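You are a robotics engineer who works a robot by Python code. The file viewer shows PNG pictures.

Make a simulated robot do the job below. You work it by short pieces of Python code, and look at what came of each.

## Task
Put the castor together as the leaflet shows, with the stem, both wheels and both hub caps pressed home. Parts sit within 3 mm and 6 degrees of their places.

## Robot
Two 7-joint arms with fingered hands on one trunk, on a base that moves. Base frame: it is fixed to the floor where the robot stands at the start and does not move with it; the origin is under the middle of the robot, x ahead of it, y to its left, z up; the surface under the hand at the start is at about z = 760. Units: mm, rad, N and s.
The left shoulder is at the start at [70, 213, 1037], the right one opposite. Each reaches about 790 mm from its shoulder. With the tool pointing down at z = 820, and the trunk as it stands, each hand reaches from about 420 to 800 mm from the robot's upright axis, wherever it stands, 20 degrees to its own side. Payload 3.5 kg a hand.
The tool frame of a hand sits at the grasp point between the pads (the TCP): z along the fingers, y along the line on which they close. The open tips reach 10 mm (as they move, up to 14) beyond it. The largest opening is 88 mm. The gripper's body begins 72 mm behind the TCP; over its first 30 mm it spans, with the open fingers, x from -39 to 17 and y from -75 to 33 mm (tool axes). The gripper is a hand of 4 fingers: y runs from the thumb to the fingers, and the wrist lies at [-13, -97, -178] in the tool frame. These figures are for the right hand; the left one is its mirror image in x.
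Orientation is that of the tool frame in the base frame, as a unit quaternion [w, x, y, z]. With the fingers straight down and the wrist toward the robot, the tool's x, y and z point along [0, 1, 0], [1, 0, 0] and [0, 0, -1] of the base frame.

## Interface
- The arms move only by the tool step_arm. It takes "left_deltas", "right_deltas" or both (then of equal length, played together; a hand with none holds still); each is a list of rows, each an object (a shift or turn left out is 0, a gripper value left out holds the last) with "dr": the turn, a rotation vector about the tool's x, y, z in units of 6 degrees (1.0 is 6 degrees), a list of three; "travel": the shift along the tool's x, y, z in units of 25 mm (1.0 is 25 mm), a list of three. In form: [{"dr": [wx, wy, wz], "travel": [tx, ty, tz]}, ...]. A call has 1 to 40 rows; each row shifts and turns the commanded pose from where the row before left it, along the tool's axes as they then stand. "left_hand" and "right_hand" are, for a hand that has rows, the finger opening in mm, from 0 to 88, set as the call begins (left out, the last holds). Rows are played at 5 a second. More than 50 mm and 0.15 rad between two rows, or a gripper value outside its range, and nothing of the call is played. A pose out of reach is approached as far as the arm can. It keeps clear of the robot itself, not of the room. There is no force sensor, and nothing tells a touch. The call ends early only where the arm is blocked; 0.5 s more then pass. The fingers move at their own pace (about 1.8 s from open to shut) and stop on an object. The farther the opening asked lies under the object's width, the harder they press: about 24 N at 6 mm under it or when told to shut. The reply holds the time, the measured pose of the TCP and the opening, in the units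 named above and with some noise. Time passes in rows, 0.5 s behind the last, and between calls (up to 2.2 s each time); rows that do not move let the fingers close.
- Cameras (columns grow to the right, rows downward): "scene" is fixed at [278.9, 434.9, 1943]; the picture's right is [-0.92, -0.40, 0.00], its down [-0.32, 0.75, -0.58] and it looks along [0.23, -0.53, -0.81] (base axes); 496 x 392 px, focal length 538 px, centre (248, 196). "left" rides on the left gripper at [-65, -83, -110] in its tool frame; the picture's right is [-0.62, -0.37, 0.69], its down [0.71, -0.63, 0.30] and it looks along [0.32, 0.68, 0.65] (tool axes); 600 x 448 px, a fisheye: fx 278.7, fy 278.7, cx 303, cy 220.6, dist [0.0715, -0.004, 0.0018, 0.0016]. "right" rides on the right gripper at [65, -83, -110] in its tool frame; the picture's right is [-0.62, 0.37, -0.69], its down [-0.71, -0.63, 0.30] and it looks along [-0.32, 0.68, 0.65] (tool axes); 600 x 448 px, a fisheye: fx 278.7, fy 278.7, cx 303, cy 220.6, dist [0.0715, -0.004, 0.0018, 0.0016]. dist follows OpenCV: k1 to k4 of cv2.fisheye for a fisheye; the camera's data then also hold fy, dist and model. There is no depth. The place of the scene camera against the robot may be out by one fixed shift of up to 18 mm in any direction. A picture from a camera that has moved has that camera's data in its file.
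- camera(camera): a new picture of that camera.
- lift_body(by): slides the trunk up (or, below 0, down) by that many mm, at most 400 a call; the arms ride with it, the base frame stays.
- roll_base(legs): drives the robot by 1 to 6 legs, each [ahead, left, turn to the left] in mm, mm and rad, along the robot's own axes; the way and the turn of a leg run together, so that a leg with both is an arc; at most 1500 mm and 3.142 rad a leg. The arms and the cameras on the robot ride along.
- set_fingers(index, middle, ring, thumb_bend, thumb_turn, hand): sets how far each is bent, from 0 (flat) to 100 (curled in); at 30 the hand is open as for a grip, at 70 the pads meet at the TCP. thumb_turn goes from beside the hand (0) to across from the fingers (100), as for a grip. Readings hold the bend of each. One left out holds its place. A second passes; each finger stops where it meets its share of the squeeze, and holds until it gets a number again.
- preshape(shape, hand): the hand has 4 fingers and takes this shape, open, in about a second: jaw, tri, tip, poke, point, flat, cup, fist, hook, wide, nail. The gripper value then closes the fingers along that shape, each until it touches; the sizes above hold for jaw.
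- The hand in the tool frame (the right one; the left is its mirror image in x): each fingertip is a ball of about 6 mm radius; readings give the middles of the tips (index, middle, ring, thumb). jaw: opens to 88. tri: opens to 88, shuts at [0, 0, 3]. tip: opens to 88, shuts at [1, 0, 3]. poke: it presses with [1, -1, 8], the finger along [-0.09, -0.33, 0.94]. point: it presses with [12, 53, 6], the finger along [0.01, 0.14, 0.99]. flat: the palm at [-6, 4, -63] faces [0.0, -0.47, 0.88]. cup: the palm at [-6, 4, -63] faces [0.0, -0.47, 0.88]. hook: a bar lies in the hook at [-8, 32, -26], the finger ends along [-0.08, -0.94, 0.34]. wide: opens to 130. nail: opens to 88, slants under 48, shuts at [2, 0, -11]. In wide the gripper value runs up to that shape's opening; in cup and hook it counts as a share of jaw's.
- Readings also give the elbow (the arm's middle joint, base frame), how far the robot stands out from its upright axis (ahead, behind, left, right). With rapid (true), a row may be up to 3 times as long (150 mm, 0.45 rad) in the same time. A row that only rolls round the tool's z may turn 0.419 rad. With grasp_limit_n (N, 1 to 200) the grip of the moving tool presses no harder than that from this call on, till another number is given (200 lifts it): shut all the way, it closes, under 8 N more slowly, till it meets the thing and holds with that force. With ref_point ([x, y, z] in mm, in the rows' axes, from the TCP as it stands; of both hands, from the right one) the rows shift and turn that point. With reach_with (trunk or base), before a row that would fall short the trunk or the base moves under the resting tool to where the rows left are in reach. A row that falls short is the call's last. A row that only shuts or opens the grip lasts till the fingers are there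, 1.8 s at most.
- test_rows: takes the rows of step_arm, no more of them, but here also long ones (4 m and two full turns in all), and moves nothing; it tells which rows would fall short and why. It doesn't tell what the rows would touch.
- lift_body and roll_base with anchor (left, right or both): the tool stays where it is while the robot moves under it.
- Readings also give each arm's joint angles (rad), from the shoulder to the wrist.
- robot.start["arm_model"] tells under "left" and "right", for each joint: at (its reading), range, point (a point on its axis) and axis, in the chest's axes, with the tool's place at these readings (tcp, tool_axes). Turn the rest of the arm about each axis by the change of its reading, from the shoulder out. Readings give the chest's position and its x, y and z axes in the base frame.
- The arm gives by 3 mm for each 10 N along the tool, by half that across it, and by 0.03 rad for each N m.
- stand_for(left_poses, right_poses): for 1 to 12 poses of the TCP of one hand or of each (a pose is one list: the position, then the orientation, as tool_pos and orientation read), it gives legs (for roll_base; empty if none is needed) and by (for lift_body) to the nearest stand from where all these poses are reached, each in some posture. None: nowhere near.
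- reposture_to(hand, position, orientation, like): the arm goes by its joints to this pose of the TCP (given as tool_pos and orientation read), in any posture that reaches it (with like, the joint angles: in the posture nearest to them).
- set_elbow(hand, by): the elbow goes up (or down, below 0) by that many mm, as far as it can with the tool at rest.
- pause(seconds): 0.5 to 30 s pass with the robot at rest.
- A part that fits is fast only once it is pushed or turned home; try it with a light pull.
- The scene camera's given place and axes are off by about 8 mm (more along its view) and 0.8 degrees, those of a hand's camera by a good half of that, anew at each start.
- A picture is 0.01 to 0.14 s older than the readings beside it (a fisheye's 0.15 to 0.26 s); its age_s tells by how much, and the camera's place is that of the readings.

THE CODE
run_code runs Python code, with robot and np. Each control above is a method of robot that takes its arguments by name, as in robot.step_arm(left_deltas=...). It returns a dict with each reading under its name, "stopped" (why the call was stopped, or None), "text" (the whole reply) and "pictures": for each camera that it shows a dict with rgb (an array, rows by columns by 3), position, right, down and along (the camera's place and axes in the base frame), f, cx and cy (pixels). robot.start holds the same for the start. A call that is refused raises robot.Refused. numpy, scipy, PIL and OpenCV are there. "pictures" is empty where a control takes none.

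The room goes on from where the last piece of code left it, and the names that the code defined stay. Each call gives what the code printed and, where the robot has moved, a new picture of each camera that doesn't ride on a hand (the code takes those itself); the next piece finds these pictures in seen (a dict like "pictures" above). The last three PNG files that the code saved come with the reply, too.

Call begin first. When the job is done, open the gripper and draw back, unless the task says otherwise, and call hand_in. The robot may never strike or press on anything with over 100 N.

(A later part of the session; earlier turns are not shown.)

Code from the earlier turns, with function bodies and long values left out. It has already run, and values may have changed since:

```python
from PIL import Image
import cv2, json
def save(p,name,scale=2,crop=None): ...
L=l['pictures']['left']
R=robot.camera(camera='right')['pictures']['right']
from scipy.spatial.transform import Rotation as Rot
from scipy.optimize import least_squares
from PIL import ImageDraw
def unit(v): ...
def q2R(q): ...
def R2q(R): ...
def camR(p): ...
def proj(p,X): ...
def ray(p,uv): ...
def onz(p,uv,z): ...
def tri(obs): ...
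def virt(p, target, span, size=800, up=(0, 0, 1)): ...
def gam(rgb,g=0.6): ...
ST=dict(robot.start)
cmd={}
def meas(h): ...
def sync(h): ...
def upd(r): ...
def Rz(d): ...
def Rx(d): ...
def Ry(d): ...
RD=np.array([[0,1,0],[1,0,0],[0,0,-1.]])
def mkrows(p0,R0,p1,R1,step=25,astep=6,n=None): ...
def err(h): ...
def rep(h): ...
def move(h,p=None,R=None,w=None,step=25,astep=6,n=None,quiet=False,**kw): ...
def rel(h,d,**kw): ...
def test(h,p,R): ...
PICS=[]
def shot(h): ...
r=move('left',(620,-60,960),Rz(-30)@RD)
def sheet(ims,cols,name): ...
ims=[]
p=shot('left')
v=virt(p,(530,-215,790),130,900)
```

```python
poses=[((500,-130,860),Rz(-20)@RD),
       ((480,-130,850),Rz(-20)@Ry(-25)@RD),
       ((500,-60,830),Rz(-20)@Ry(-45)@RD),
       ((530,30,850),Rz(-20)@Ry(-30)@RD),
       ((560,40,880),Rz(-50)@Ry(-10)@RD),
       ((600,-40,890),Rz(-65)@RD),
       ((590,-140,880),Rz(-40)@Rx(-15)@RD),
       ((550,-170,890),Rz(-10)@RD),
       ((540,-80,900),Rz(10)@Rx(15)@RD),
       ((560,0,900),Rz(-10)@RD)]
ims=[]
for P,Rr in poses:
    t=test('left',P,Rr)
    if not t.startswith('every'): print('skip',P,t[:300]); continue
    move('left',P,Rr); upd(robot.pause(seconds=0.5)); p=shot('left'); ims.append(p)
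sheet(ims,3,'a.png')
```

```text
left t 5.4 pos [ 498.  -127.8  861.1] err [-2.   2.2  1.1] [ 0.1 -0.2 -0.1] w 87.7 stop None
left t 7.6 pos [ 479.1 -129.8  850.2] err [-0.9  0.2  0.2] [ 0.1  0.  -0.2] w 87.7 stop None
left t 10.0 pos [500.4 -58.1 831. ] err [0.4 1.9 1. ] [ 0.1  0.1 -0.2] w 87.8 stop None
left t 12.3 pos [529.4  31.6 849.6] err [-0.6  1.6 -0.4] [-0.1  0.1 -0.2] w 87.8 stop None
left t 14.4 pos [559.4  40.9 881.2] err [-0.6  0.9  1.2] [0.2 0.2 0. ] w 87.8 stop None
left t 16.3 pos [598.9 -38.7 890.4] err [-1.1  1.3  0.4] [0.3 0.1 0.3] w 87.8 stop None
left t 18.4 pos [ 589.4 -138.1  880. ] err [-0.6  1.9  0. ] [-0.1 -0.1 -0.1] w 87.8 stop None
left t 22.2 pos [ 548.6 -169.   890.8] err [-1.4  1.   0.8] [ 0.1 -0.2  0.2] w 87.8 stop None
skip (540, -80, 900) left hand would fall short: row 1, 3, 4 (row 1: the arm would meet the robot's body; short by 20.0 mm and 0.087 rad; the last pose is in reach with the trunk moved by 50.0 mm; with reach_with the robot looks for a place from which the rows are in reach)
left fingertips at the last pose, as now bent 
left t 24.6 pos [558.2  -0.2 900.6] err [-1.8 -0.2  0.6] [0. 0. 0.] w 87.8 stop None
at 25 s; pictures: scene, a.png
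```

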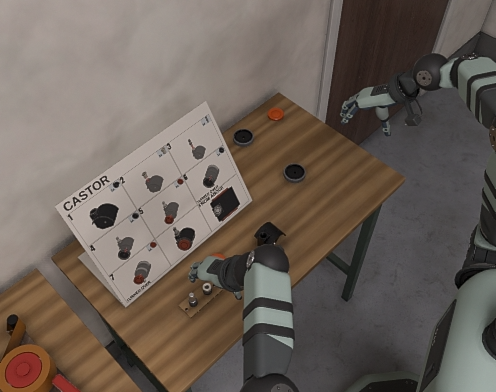

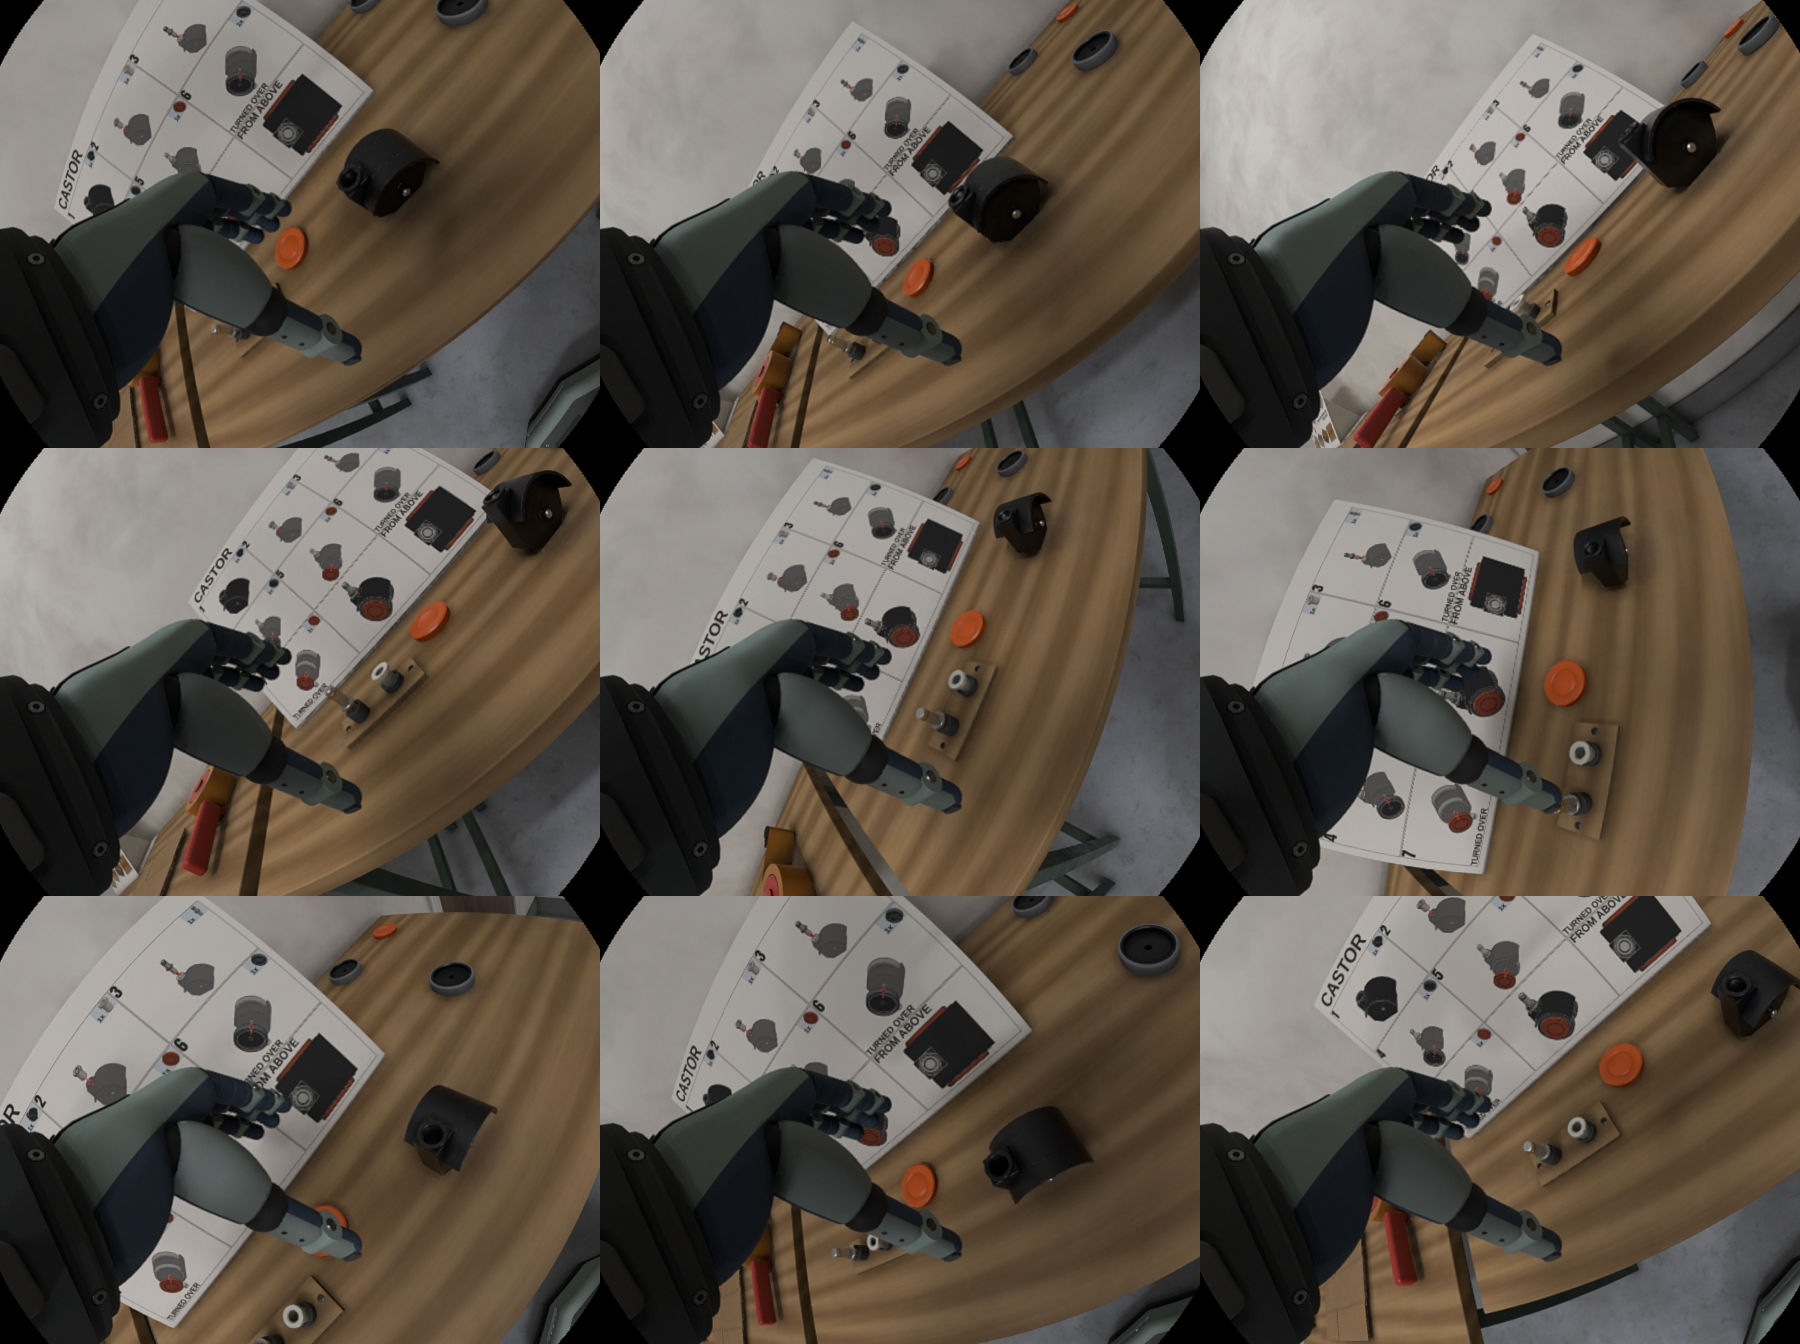

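```python
move('left',(520,200,960),Rz(0)@RD)
poses=[((500,-330,930),Rz(0)@RD),
       ((520,-300,870),Rz(10)@RD),
       ((490,-270,850),Rz(0)@Ry(-25)@RD),
       ((480,-290,830),Rz(10)@Ry(-45)@RD),
       ((540,-340,860),Rz(40)@Ry(-20)@RD),
       ((550,-280,890),Rz(50)@RD),
       ((560,-220,900),Rz(20)@Rx(15)@RD),
       ((560,-180,900),Rz(0)@RD),
       ((540,-260,900),Rz(-20)@Rx(-15)@RD),
       ((560,-420,860),Rz(-20)@RD)]
ims=[]
for P,Rr in poses:
    t=test('right',P,Rr)
    if not t.startswith('every'): print('skip',P,t[:300]); continue
    move('right',P,Rr); upd(robot.pause(seconds=0.5)); p=shot('right'); ims.append(p)
sheet(ims,3,'a.png')
```

```text
left t 27.4 pos [516.8 204.  957.5] err [-3.2  4.  -2.5] [0. 0. 0.] w 87.8 stop None
right t 30.3 pos [ 499.6 -328.5  929.6] err [-0.4  1.5 -0.4] [-0.1  0.1  0. ] w 87.4 stop None
right t 31.8 pos [ 520.  -301.8  870.5] err [ 0.  -1.8  0.5] [ 0.2  0.1 -0. ] w 87.4 stop None
right t 33.6 pos [ 490.4 -269.9  849.6] err [ 0.4  0.1 -0.4] [-0.2  0.  -0.5] w 87.4 stop None
right t 35.4 pos [ 479.3 -291.8  831.1] err [-0.7 -1.8  1.1] [-0.  0.  0.] w 87.9 stop None
right t 38.0 pos [ 539.4 -343.1  859.5] err [-0.6 -3.1 -0.5] [-0.1 -0.2  0.1] w 87.9 stop None
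right t 39.8 pos [ 549.2 -281.3  891.4] err [-0.8 -1.3  1.4] [ 0.   0.1 -0.2] w 87.9 stop None
right t 41.8 pos [ 559.  -219.6  901.4] err [-1.   0.4  1.4] [-0.2  0.  -0. ] w 87.9 stop None
right t 43.8 pos [ 559.8 -180.8  901.7] err [-0.2 -0.8  1.7] [-0.2  0.   0.2] w 87.9 stop None
right t 45.8 pos [ 540.9 -260.7  900.7] err [ 0.9 -0.7  0.7] [-0.2 -0.3 -0.2] w 87.9 stop None
right t 48.2 pos [ 560.7 -420.7  860. ] err [ 0.7 -0.7  0. ] [-0.3 -0.1 -0. ] w 87.9 stop None
at 49 s; pictures: scene, a.png
```

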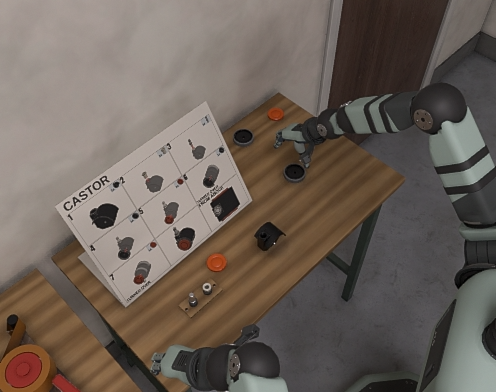

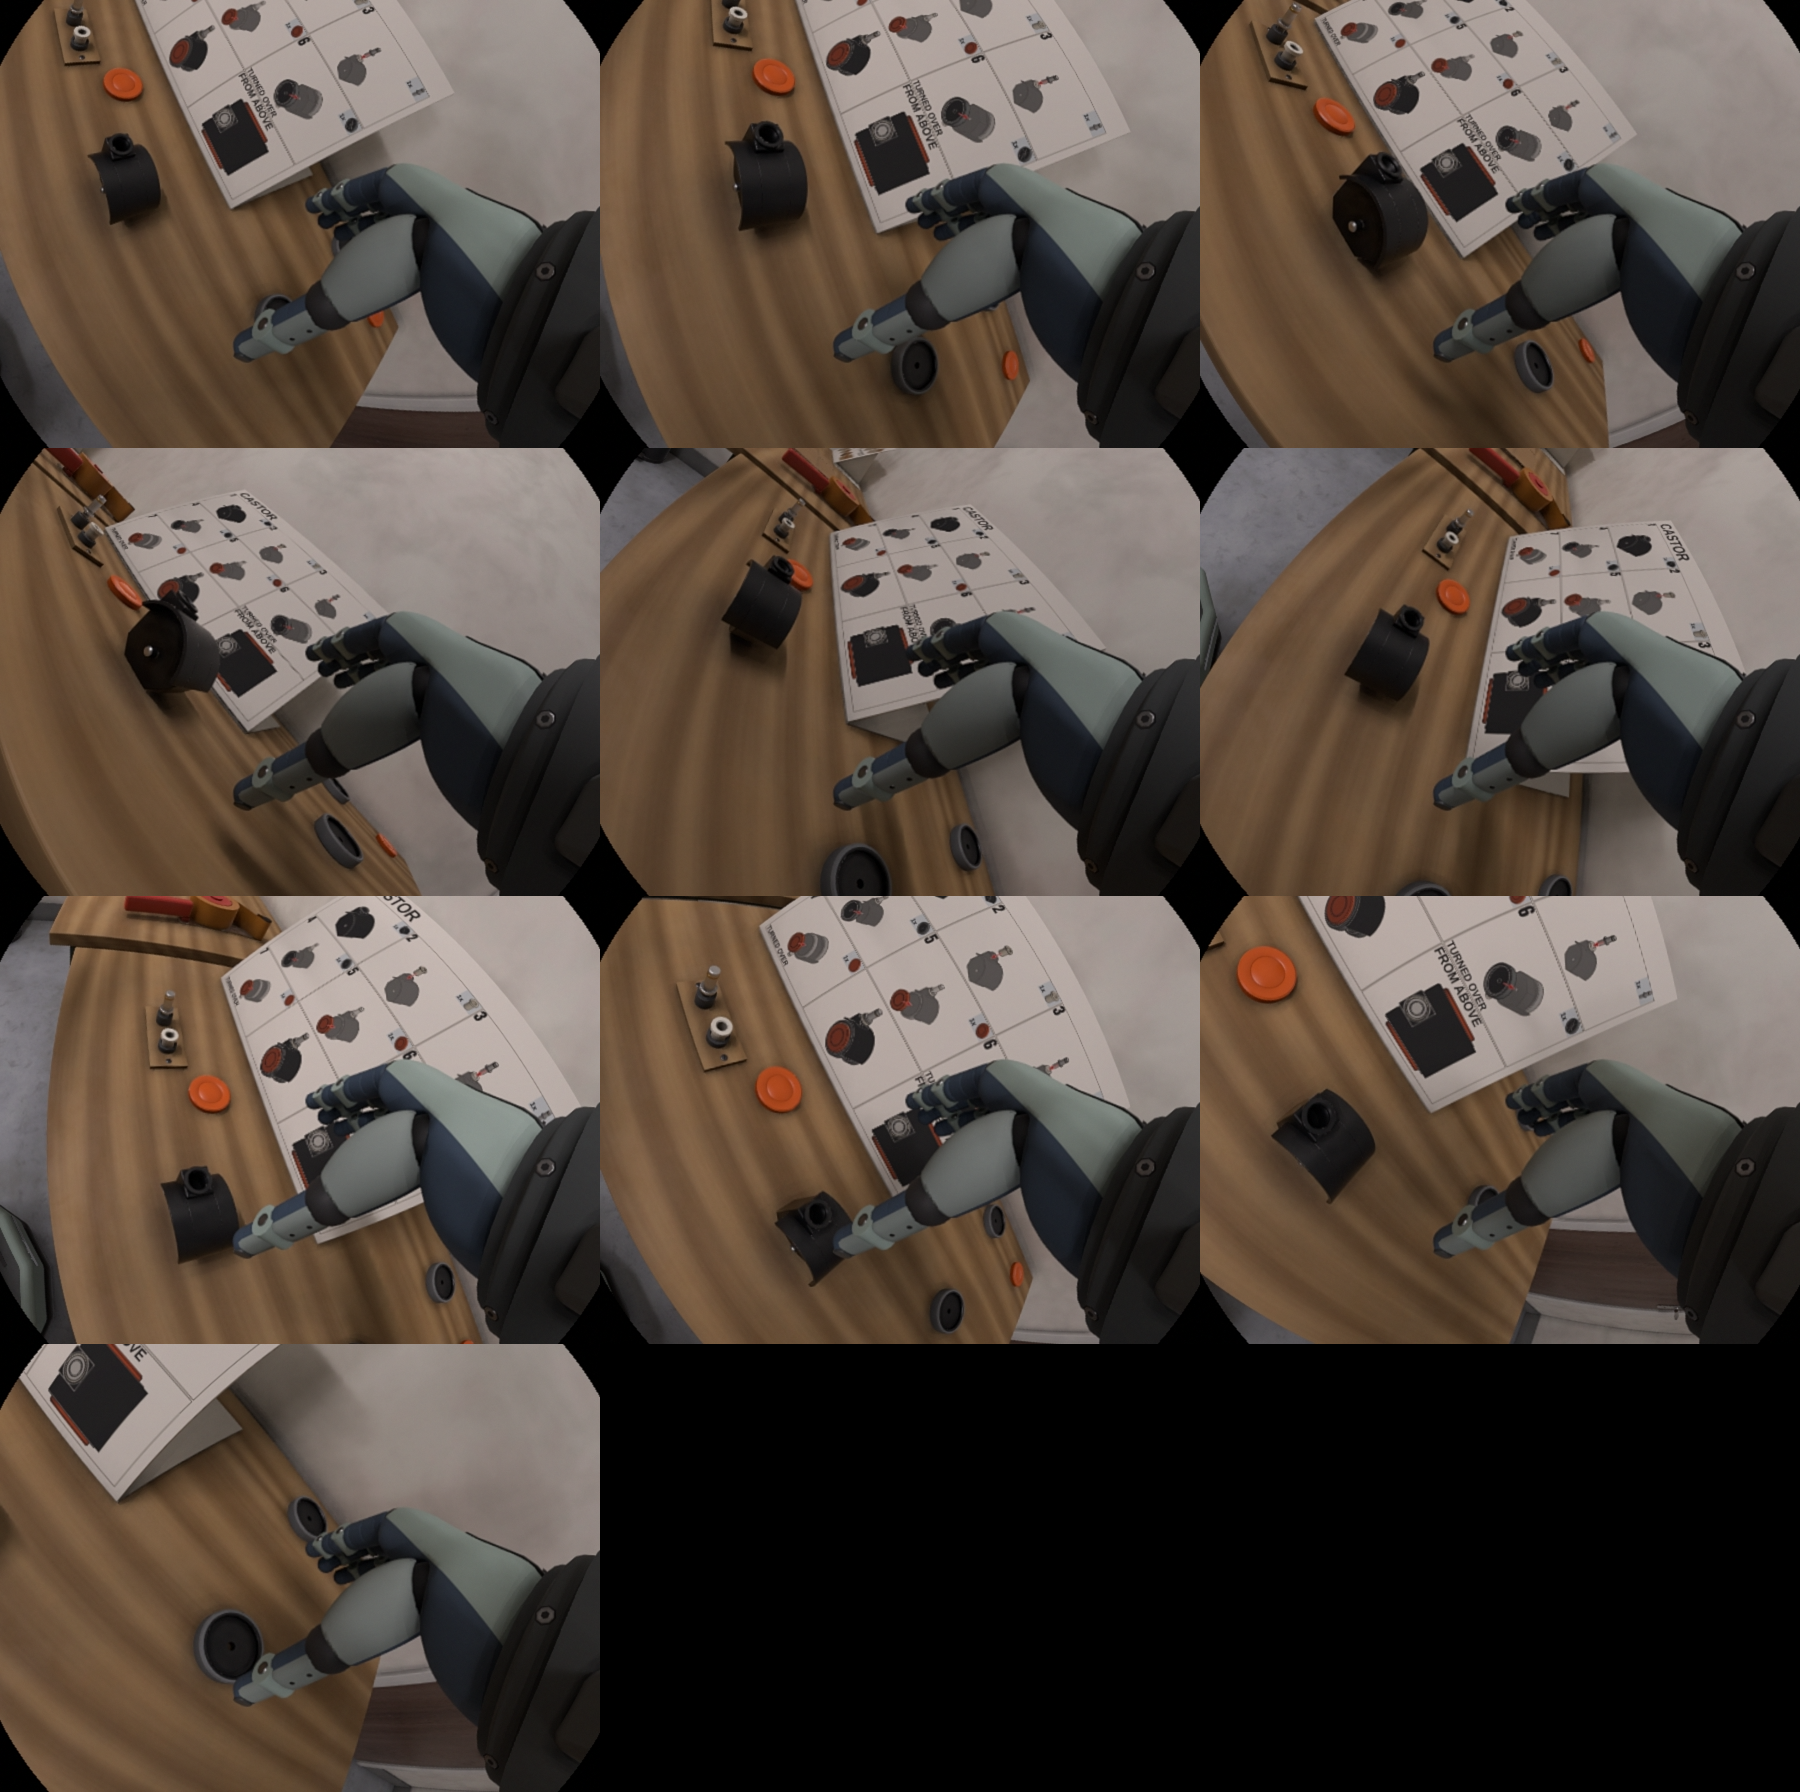

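```python
O=np.array([627,-308,761.]); e1=unit([0.36,0.93,0]); e2=np.array([107,-53,275.]); e2=unit(e2-e1*(e2@e1))
def ortho(p,O,e1,e2,W,H,res,x0=0,y0=0):
    uu,vv=np.meshgrid(np.arange(int(W/res)),np.arange(int(H/res)))
    X=O+(x0+uu*res)[...,None]*e1+(y0+vv*res)[...,None]*e2
    m=proj(p,X).astype(np.float32)
    return cv2.remap(np.ascontiguousarray(p['rgb']),m[...,0],m[...,1],cv2.INTER_CUBIC),m
OT=O+e1*440+e2*330
ims=[ortho(p,OT,-e1,-e2,470,360,1.0)[0] for p in PICS]
sheet(ims,5,'a.png')
print(len(PICS))
for p in PICS[:3]+PICS[-3:]:
    tp,tR=p['tool']; print(p['hand'],tR.T@(p['position']-tp), (tR.T@camR(p)).T.ravel())
```

```text
21
left [ -64.779  -84.788 -108.885] [-0.62  -0.367  0.693  0.714 -0.631  0.304  0.326  0.684  0.653]
left [ -65.469  -82.855 -110.966] [-0.62  -0.369  0.692  0.715 -0.628  0.306  0.322  0.685  0.653]
left [ -65.755  -81.717 -109.104] [-0.62  -0.368  0.693  0.714 -0.63   0.304  0.325  0.683  0.654]
right [  65.715  -82.814 -109.773] [-0.622  0.368 -0.691 -0.713 -0.63   0.306 -0.323  0.683  0.655]
right [  65.03   -82.624 -108.573] [-0.62   0.368 -0.693 -0.714 -0.63   0.304 -0.324  0.683  0.654]
right [  65.799  -82.02  -111.646] [-0.621  0.368 -0.692 -0.713 -0.631  0.304 -0.324  0.683  0.655]
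at 49 s; pictures: none, as the robot has not moved
```

View /workdir/runs/start0/a.png

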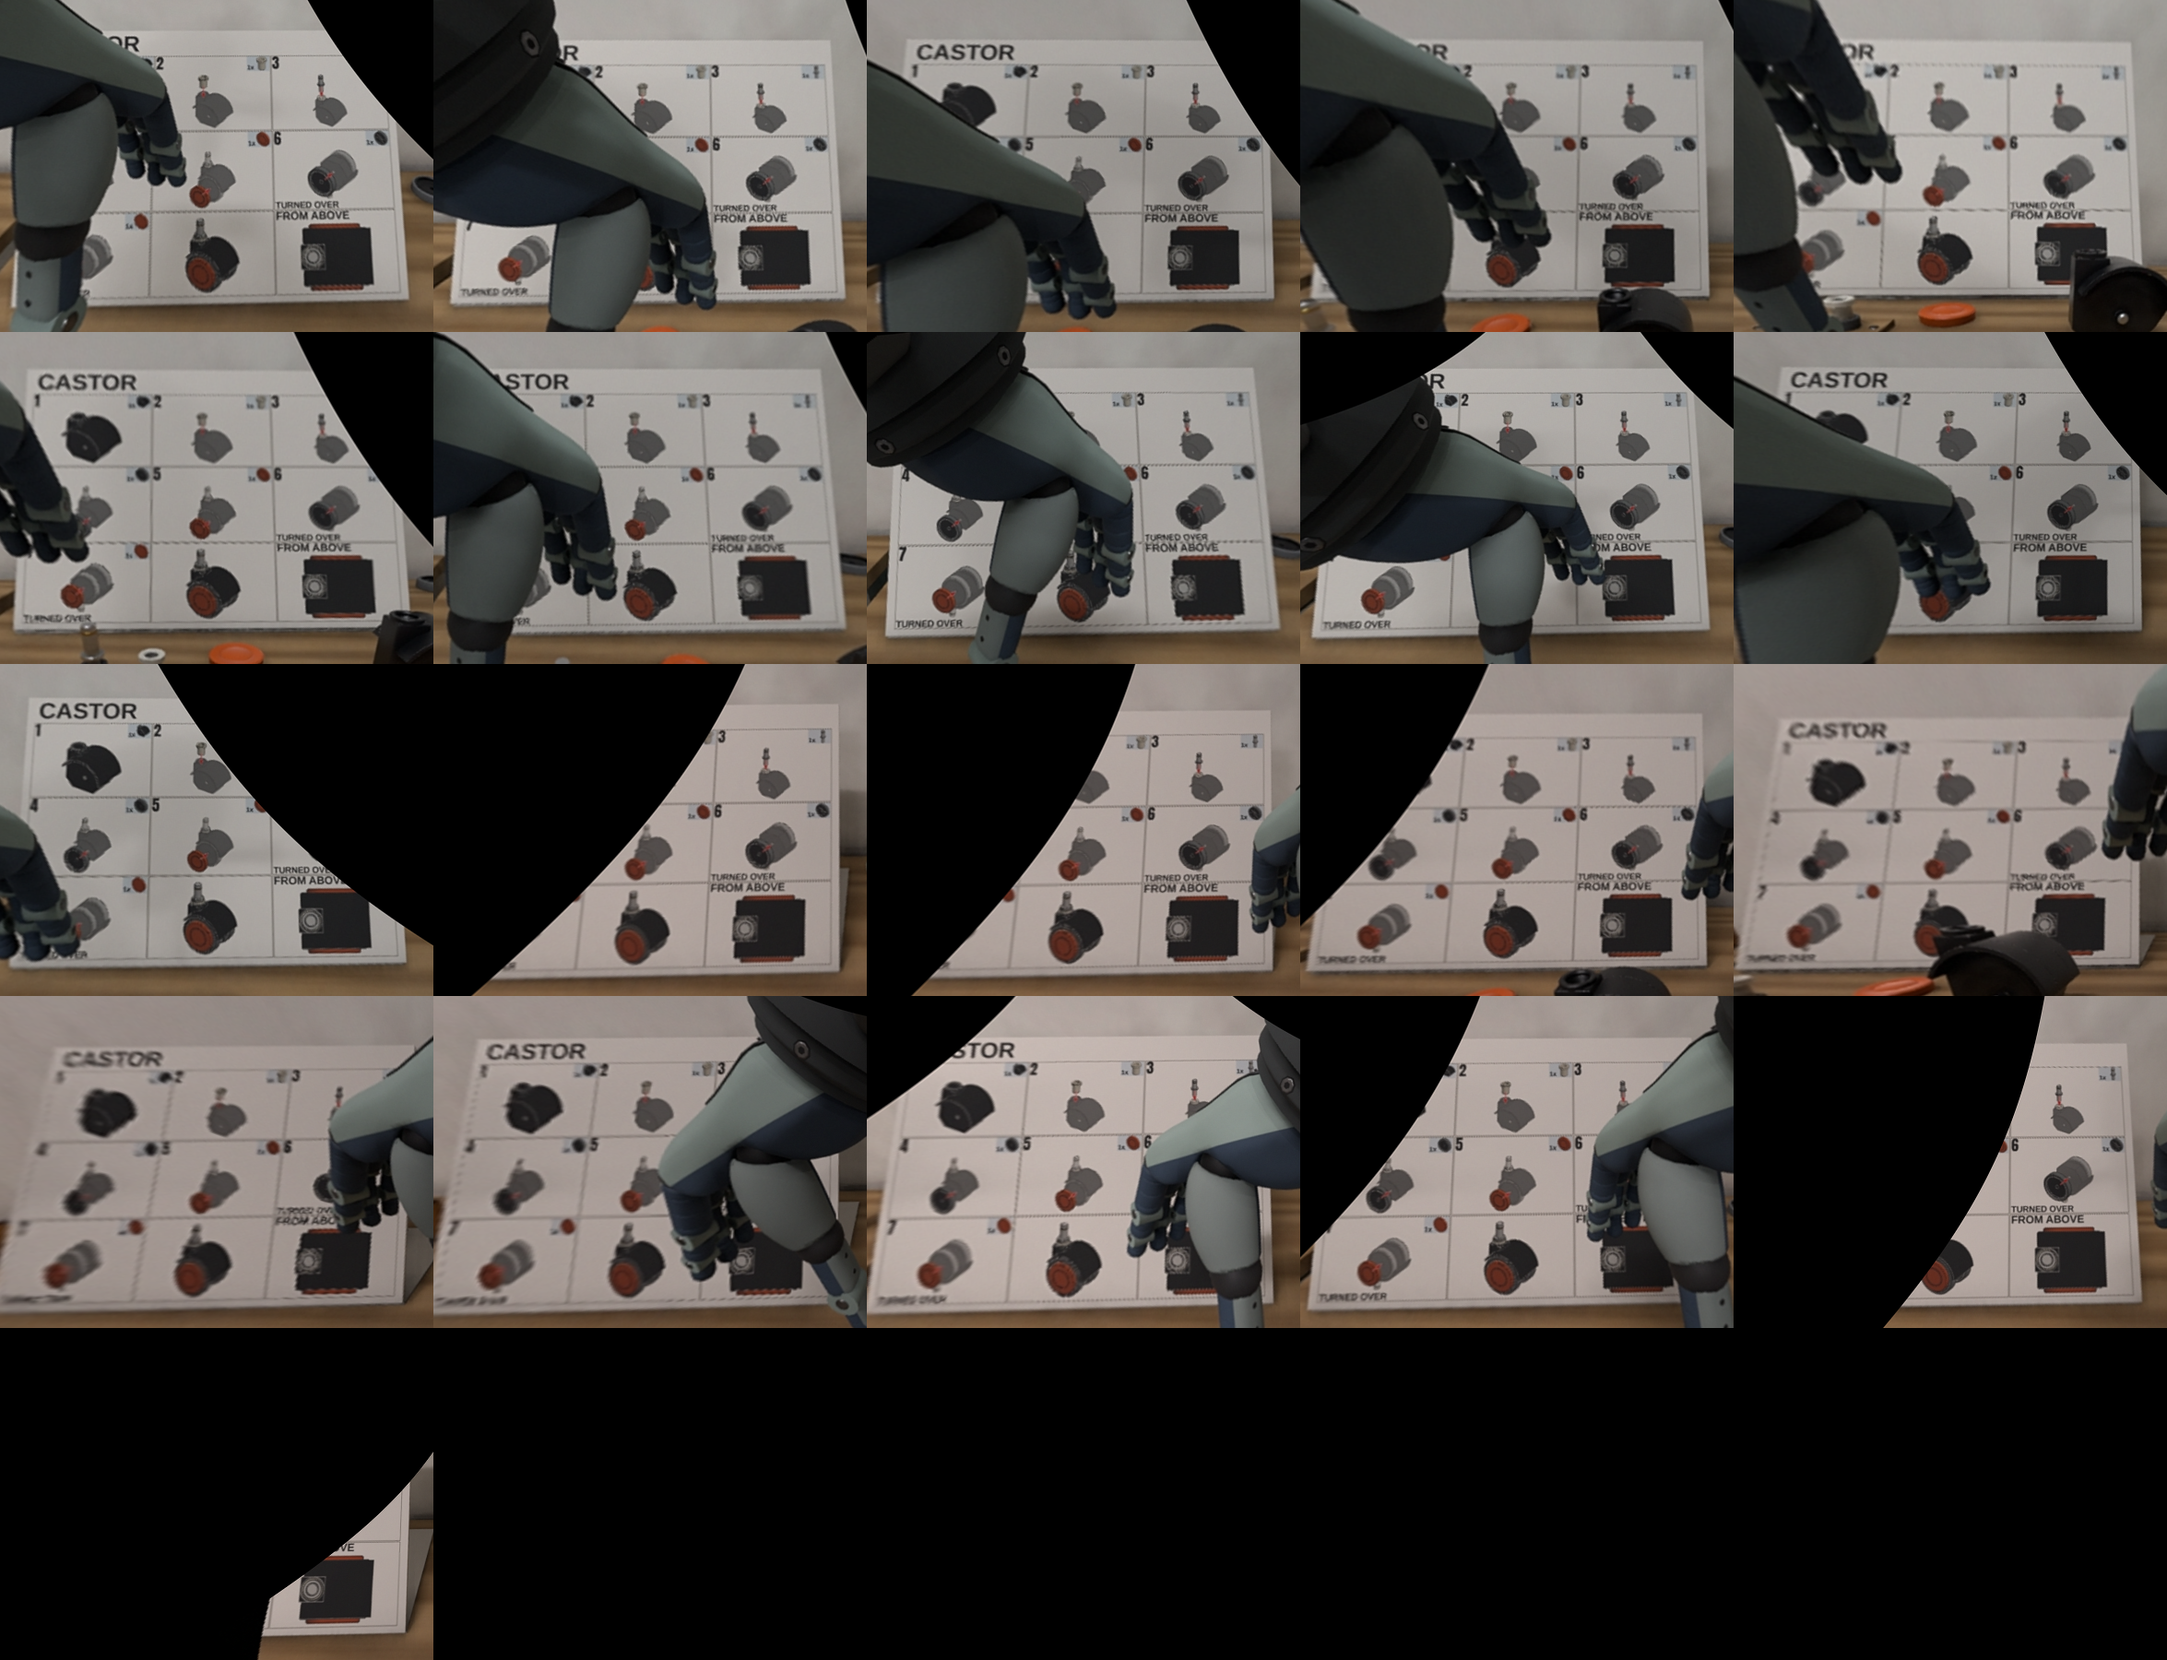

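```python
for i in range(4):
    r=robot.camera(camera='right'); q=r['pictures']['right']; print(q['position'],q['along'],[k for k in r])
for i in range(4):
    r=upd(robot.pause(seconds=0.5)); print(r['right_tool_pos'],r['right_orientation'], robot.camera(camera='right')['pictures']['right']['position'])
def handmask(h):
    ps=[p['rgb'].astype(float) for p in PICS[:21] if p['hand']==h]
    m=np.zeros((448,600),np.uint8)
    poly=np.array([(0,220),(50,235),(125,192),(195,165),(255,178),(298,200),(290,235),(262,255),(295,295),(345,315),(368,345),(360,372),(300,362),(245,335),(180,310),(165,370),(125,395),(120,448),(0,448)])
    if h=='right': poly=np.stack([600-poly[:,0],poly[:,1]],1)
    cv2.fillPoly(m,[poly.astype(np.int32)],1); m=cv2.dilate(m,np.ones((9,9),np.uint8))
    m[np.max(ps,0).max(2)<12]=1
    return 1-cv2.dilate(m,np.ones((5,5),np.uint8))
HM={h:handmask(h) for h in ['left','right']}
sift=cv2.SIFT_create(contrastThreshold=0.02)
F=[]
for p in PICS:
    im,m=ortho(p,OT,-e1,-e2,470,360,0.7)
    mk=cv2.remap(HM[p['hand']],m[...,0],m[...,1],cv2.INTER_NEAREST); mk=cv2.erode(mk,np.ones((15,15),np.uint8))
    mk[int(335/0.7):]=0
    k,d=sift.detectAndCompute(cv2.cvtColor(im,cv2.COLOR_RGB2GRAY),mk)
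    xy=np.array([a.pt for a in k]); raw=proj(p,OT-xy[:,:1]*0.7*e1-xy[:,1:]*0.7*e2)
    F.append((xy,d,raw))
print([len(f[0]) for f in F])
bf=cv2.BFMatcher(); pairs=[]
for i in range(len(F)):
    for j in range(i+1,len(F)):
        ms=[a for a,b in bf.knnMatch(F[i][1],F[j][1],k=2) if a.distance<0.75*b.distance and np.linalg.norm(F[i][0][a.queryIdx]-F[j][0][a.trainIdx])<70]
        if len(ms)<10: continue
        A=np.array([F[i][0][a.queryIdx] for a in ms]);B=np.array([F[j][0][a.trainIdx] for a in ms])
        H,inl=cv2.findHomography(A,B,cv2.RANSAC,1.5)
        if inl is None or inl.sum()<10: continue
        ms=[a for a,t in zip(ms,inl.ravel()) if t]
        pairs.append((i,j,np.array([F[i][2][a.queryIdx] for a in ms]),np.array([F[j][2][a.trainIdx] for a in ms])))
print(len(pairs),sum(len(a[2]) for a in pairs))
```

```text
[ 504.6 -330.4  970.8] [ 0.531 -0.543 -0.65 ] ['stopped', 'text', 'taken', 'pictures']
[ 504.6 -330.4  970.8] [ 0.531 -0.543 -0.65 ] ['stopped', 'text', 'taken', 'pictures']
[ 504.6 -330.4  970.8] [ 0.531 -0.543 -0.65 ] ['stopped', 'text', 'taken', 'pictures']
[ 504.6 -330.4  970.8] [ 0.531 -0.543 -0.65 ] ['stopped', 'text', 'taken', 'pictures']
[559.4, -420.9, 859.9] [0.003, 0.819, 0.573, -0.001] [ 504.6 -330.3  970.9]
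[559.4, -420.9, 859.9] [0.003, 0.819, 0.573, -0.001] [ 504.6 -330.3  970.9]
[559.4, -420.9, 859.9] [0.003, 0.819, 0.573, -0.001] [ 504.6 -330.3  970.9]
[559.4, -420.9, 859.9] [0.003, 0.819, 0.573, -0.001] [ 504.6 -330.3  970.9]
[980, 898, 797, 492, 599, 848, 649, 825, 554, 687, 828, 785, 990, 829, 619, 461, 342, 716, 863, 679, 105]
198 17752
at 51 s; pictures: scene
```

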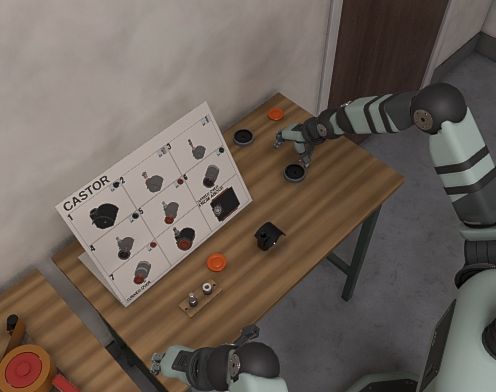

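```python
def corr(p,x):
    q=dict(p); Rc=camR(p); q['position']=p['position']+Rc@x[:3]; R2=Rc@Rot.from_rotvec(np.radians(x[3:6])).as_matrix()
    q['right'],q['down'],q['along']=R2.T
    if len(x)>6: q['f']=p['f']*(1+x[6]/100); q['fy']=q['f']; q['cx']=p['cx']+x[7]; q['cy']=p['cy']+x[8]
    return q
n0=np.cross(e1,e2); C0=O+e1*200+e2*140
def plane(x): n=unit(n0+x[0]*e1/100+x[1]*e2/100); return n,C0+n*x[2]
def onpl(p,uv,n,c):
    d=ray(p,uv); t=((c-p['position'])@n)/(d@n); return p['position']+d*t[...,None]
rng=np.random.default_rng(0)
PP=[]
for i,j,a,b in pairs:
    k=rng.permutation(len(a))[:30]; PP.append((i,j,a[k],b[k]))
def res(x,K=6,per=None):
    cs=[corr(p,x[3:3+K] if p['hand']=='left' else x[3+K:3+2*K]) for p in PICS[:21]]
    if per is not None: cs=[corr(c,per[i]) for i,c in enumerate(cs)]
    n,c=plane(x); out=[]
    for i,j,a,b in PP:
        Xa=onpl(cs[i],a,n,c); Xb=onpl(cs[j],b,n,c); X=(Xa+Xb)/2
        out.append((proj(cs[i],X)-a).ravel()); out.append((proj(cs[j],X)-b).ravel())
    return np.concatenate(out)
for K in (6,9):
    sol=least_squares(res,np.zeros(3+2*K),args=(K,),loss='soft_l1',f_scale=0.3)
    r=res(sol.x,K); print(K,np.sqrt(np.mean(r**2)),np.median(abs(r))); print(sol.x[:3],'\n',sol.x[3:3+K],'\n',sol.x[3+K:])
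    if K==6: sol6=sol
    else: sol9=sol
```

```text
6 0.5063101054550216 0.3284856352622967
[  1.815 -11.705   5.825] 
 [ 6.092  2.661 -4.596 -0.257 -0.099  0.065] 
 [-0.006  6.05  -3.302  0.507  0.437  0.373]
9 0.49256615275581817 0.32594676650533927
[  1.572 -11.843   6.34 ] 
 [ 5.798  0.717 -0.252  0.071  0.156  0.124 -1.14   0.952 -3.138] 
 [ 0.112  4.035 -0.633  1.416  0.789  0.417 -0.662  1.9   -6.022]
at 51 s; pictures: none, as the robot has not moved
```

```python
import time
from scipy.sparse import lil_matrix
def res2(y,K=6,sp=1.0,sr=0.15):
    x=y[:3+2*K]; per=y[3+2*K:].reshape(21,6)
    pri=(per/np.array([sp]*3+[sr]*3)).ravel()*0.6
    return np.concatenate([res(x,K,per),pri])
def spars(K):
    nr=sum(4*len(a) for i,j,a,b in PP)+126; S=lil_matrix((nr,3+2*K+126),dtype=int); r0=0
    for i,j,a,b in PP:
        m=4*len(a); S[r0:r0+m,:3+2*K]=1; S[r0:r0+m,3+2*K+6*i:3+2*K+6*i+6]=1; S[r0:r0+m,3+2*K+6*j:3+2*K+6*j+6]=1; r0+=m
    for k in range(126): S[r0+k,3+2*K+k]=1
    return S
t=time.time()
def gn(f,y,it=5,fs=0.3,nd=None):
    for k in range(it):
        r=f(y); J=np.stack([(f(y+1e-3*e)-r)/1e-3 for e in np.eye(len(y))],1)
        w=1/np.sqrt(1+(r/fs)**2)
        if nd is not None: w[nd:]=1
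        y=y-np.linalg.solve(J.T@(J*w[:,None]),J.T@(w*r))
    return y
nd=len(res(sol6.x))
y6=gn(lambda y:res2(y,6),np.concatenate([sol6.x,np.zeros(126)]),3,nd=nd)
r=res2(y6)[:nd]; print(time.time()-t,np.sqrt(np.mean(r**2)),np.median(abs(r))); print(y6[:3],y6[3:9],y6[9:15])
per=y6[15:].reshape(21,6)
for p,e in zip(PICS,per):
    Rc=camR(p); print(p['id'],p['hand'],(Rc@e[:3]).round(1),(Rc@e[3:]).round(2))
```

```text
83.01938390731812 0.1323603522930392 0.07148640855598387
[  1.637 -11.574   5.944] [ 4.27   2.048 -3.445 -0.157  0.187  0.028] [ 1.037  5.445 -3.047  0.372  0.395  0.309]
0 left [ 0.8 -1.4 -0.3] [-0.02 -0.06 -0.07]
1 left [0.3 0.7 1.1] [ 0.04 -0.12  0.04]
2 left [-0.7 -0.   0.8] [-0.07 -0.11 -0.07]
3 left [-0.6  0.7  0.1] [-0.01 -0.06  0.09]
4 left [ 0.4 -0.3  0.1] [-0.02  0.09  0.02]
5 left [ 0.4  0.1 -0.5] [0.04 0.01 0.04]
6 left [-0.3  0.7  0.4] [-0.03  0.01  0.05]
7 left [-0.4 -0.6 -0.3] [ 0.02  0.03 -0.03]
8 left [ 0.  -0.2 -0.5] [ 0.04  0.03 -0.11]
9 left [ 0.   1.5 -0.1] [-0.05  0.08  0.06]
10 left [-0.1 -1.3 -0.6] [-0.09  0.07 -0.03]
11 right [ 0.2 -0.6  0.3] [ 0.01 -0.03  0.05]
12 right [-0.2 -0.2  0.4] [ 0.03 -0.08  0.09]
13 right [-0.8  0.4 -0. ] [0.05 0.06 0.04]
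14 right [ 0.1  0.1 -0.3] [0.12 0.   0.  ]
15 right [0.2 0.4 0.9] [-0.   -0.02 -0.08]
16 right [-0.3 -0.8 -1.2] [-0.04  0.06 -0.03]
17 right [0.3 0.4 0.2] [-0.13 -0.04  0.06]
18 right [ 0.6  0.6 -0.2] [-0.    0.    0.01]
19 right [-0.4  0.2  1.2] [-0.02 -0.04 -0.03]
20 right [ 0.3 -0.4 -1.3] [-0.01  0.02  0.  ]
at 51 s; pictures: none, as the robot has not moved
```

```python
CAL={'left':y6[3:9].copy(),'right':y6[9:15].copy()}
CP=[corr(corr(p,CAL[p['hand']]),per[i]) for i,p in enumerate(PICS[:21])]
LN,LC=plane(y6)
def grid(v,step=100,g=0.5):
    im=Image.fromarray(gam(v['rgb'],g)); d=ImageDraw.Draw(im); W=im.width
    for k in range(0,W,step):
        d.line([(k,0),(k,8)],fill=(255,255,0)); d.text((k+2,8),str(k),fill=(255,255,0)); d.line([(0,k),(8,k)],fill=(255,255,0)); d.text((10,k),str(k),fill=(255,255,0))
    return np.array(im)
VV={}
for i in [1,3,4,6,8,9,13,14,15,19]:
    VV[i]=virt(CP[i],(525,-215,790),100,600)
sheet([grid(VV[i],g=0.45) for i in [1,3,4,6]],2,'a.png'); sheet([grid(VV[i],g=0.45) for i in [8,13,14,19]],2,'b.png')
ims=[]
for i in [2,12]:
    p=CP[i]; h=p['hand']; tp,tR=p['tool']; im=np.array(Image.fromarray(p['rgb']).resize((1800,1344),Image.BICUBIC))
    for t in robot.start[h+'_fingertips']:
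        X=tp+tR@np.array(t); u=proj(p,X)*3+1; rr=6*278.7*3/np.linalg.norm(X-p['position'])
        cv2.circle(im,(int(u[0]),int(u[1])),int(rr),(255,255,0),1)
    ims.append(gam(im[500:1200,550:1250]))
sheet(ims,2,'c.png'); rel('right',(0,0,30))
```

```text
right t 51.5 pos [ 562.  -420.   890.2] err [2.  0.  0.2] [-0.3 -0.1 -0. ] w 87.9 stop None
at 52 s; pictures: scene, a.png, b.png, c.png
```

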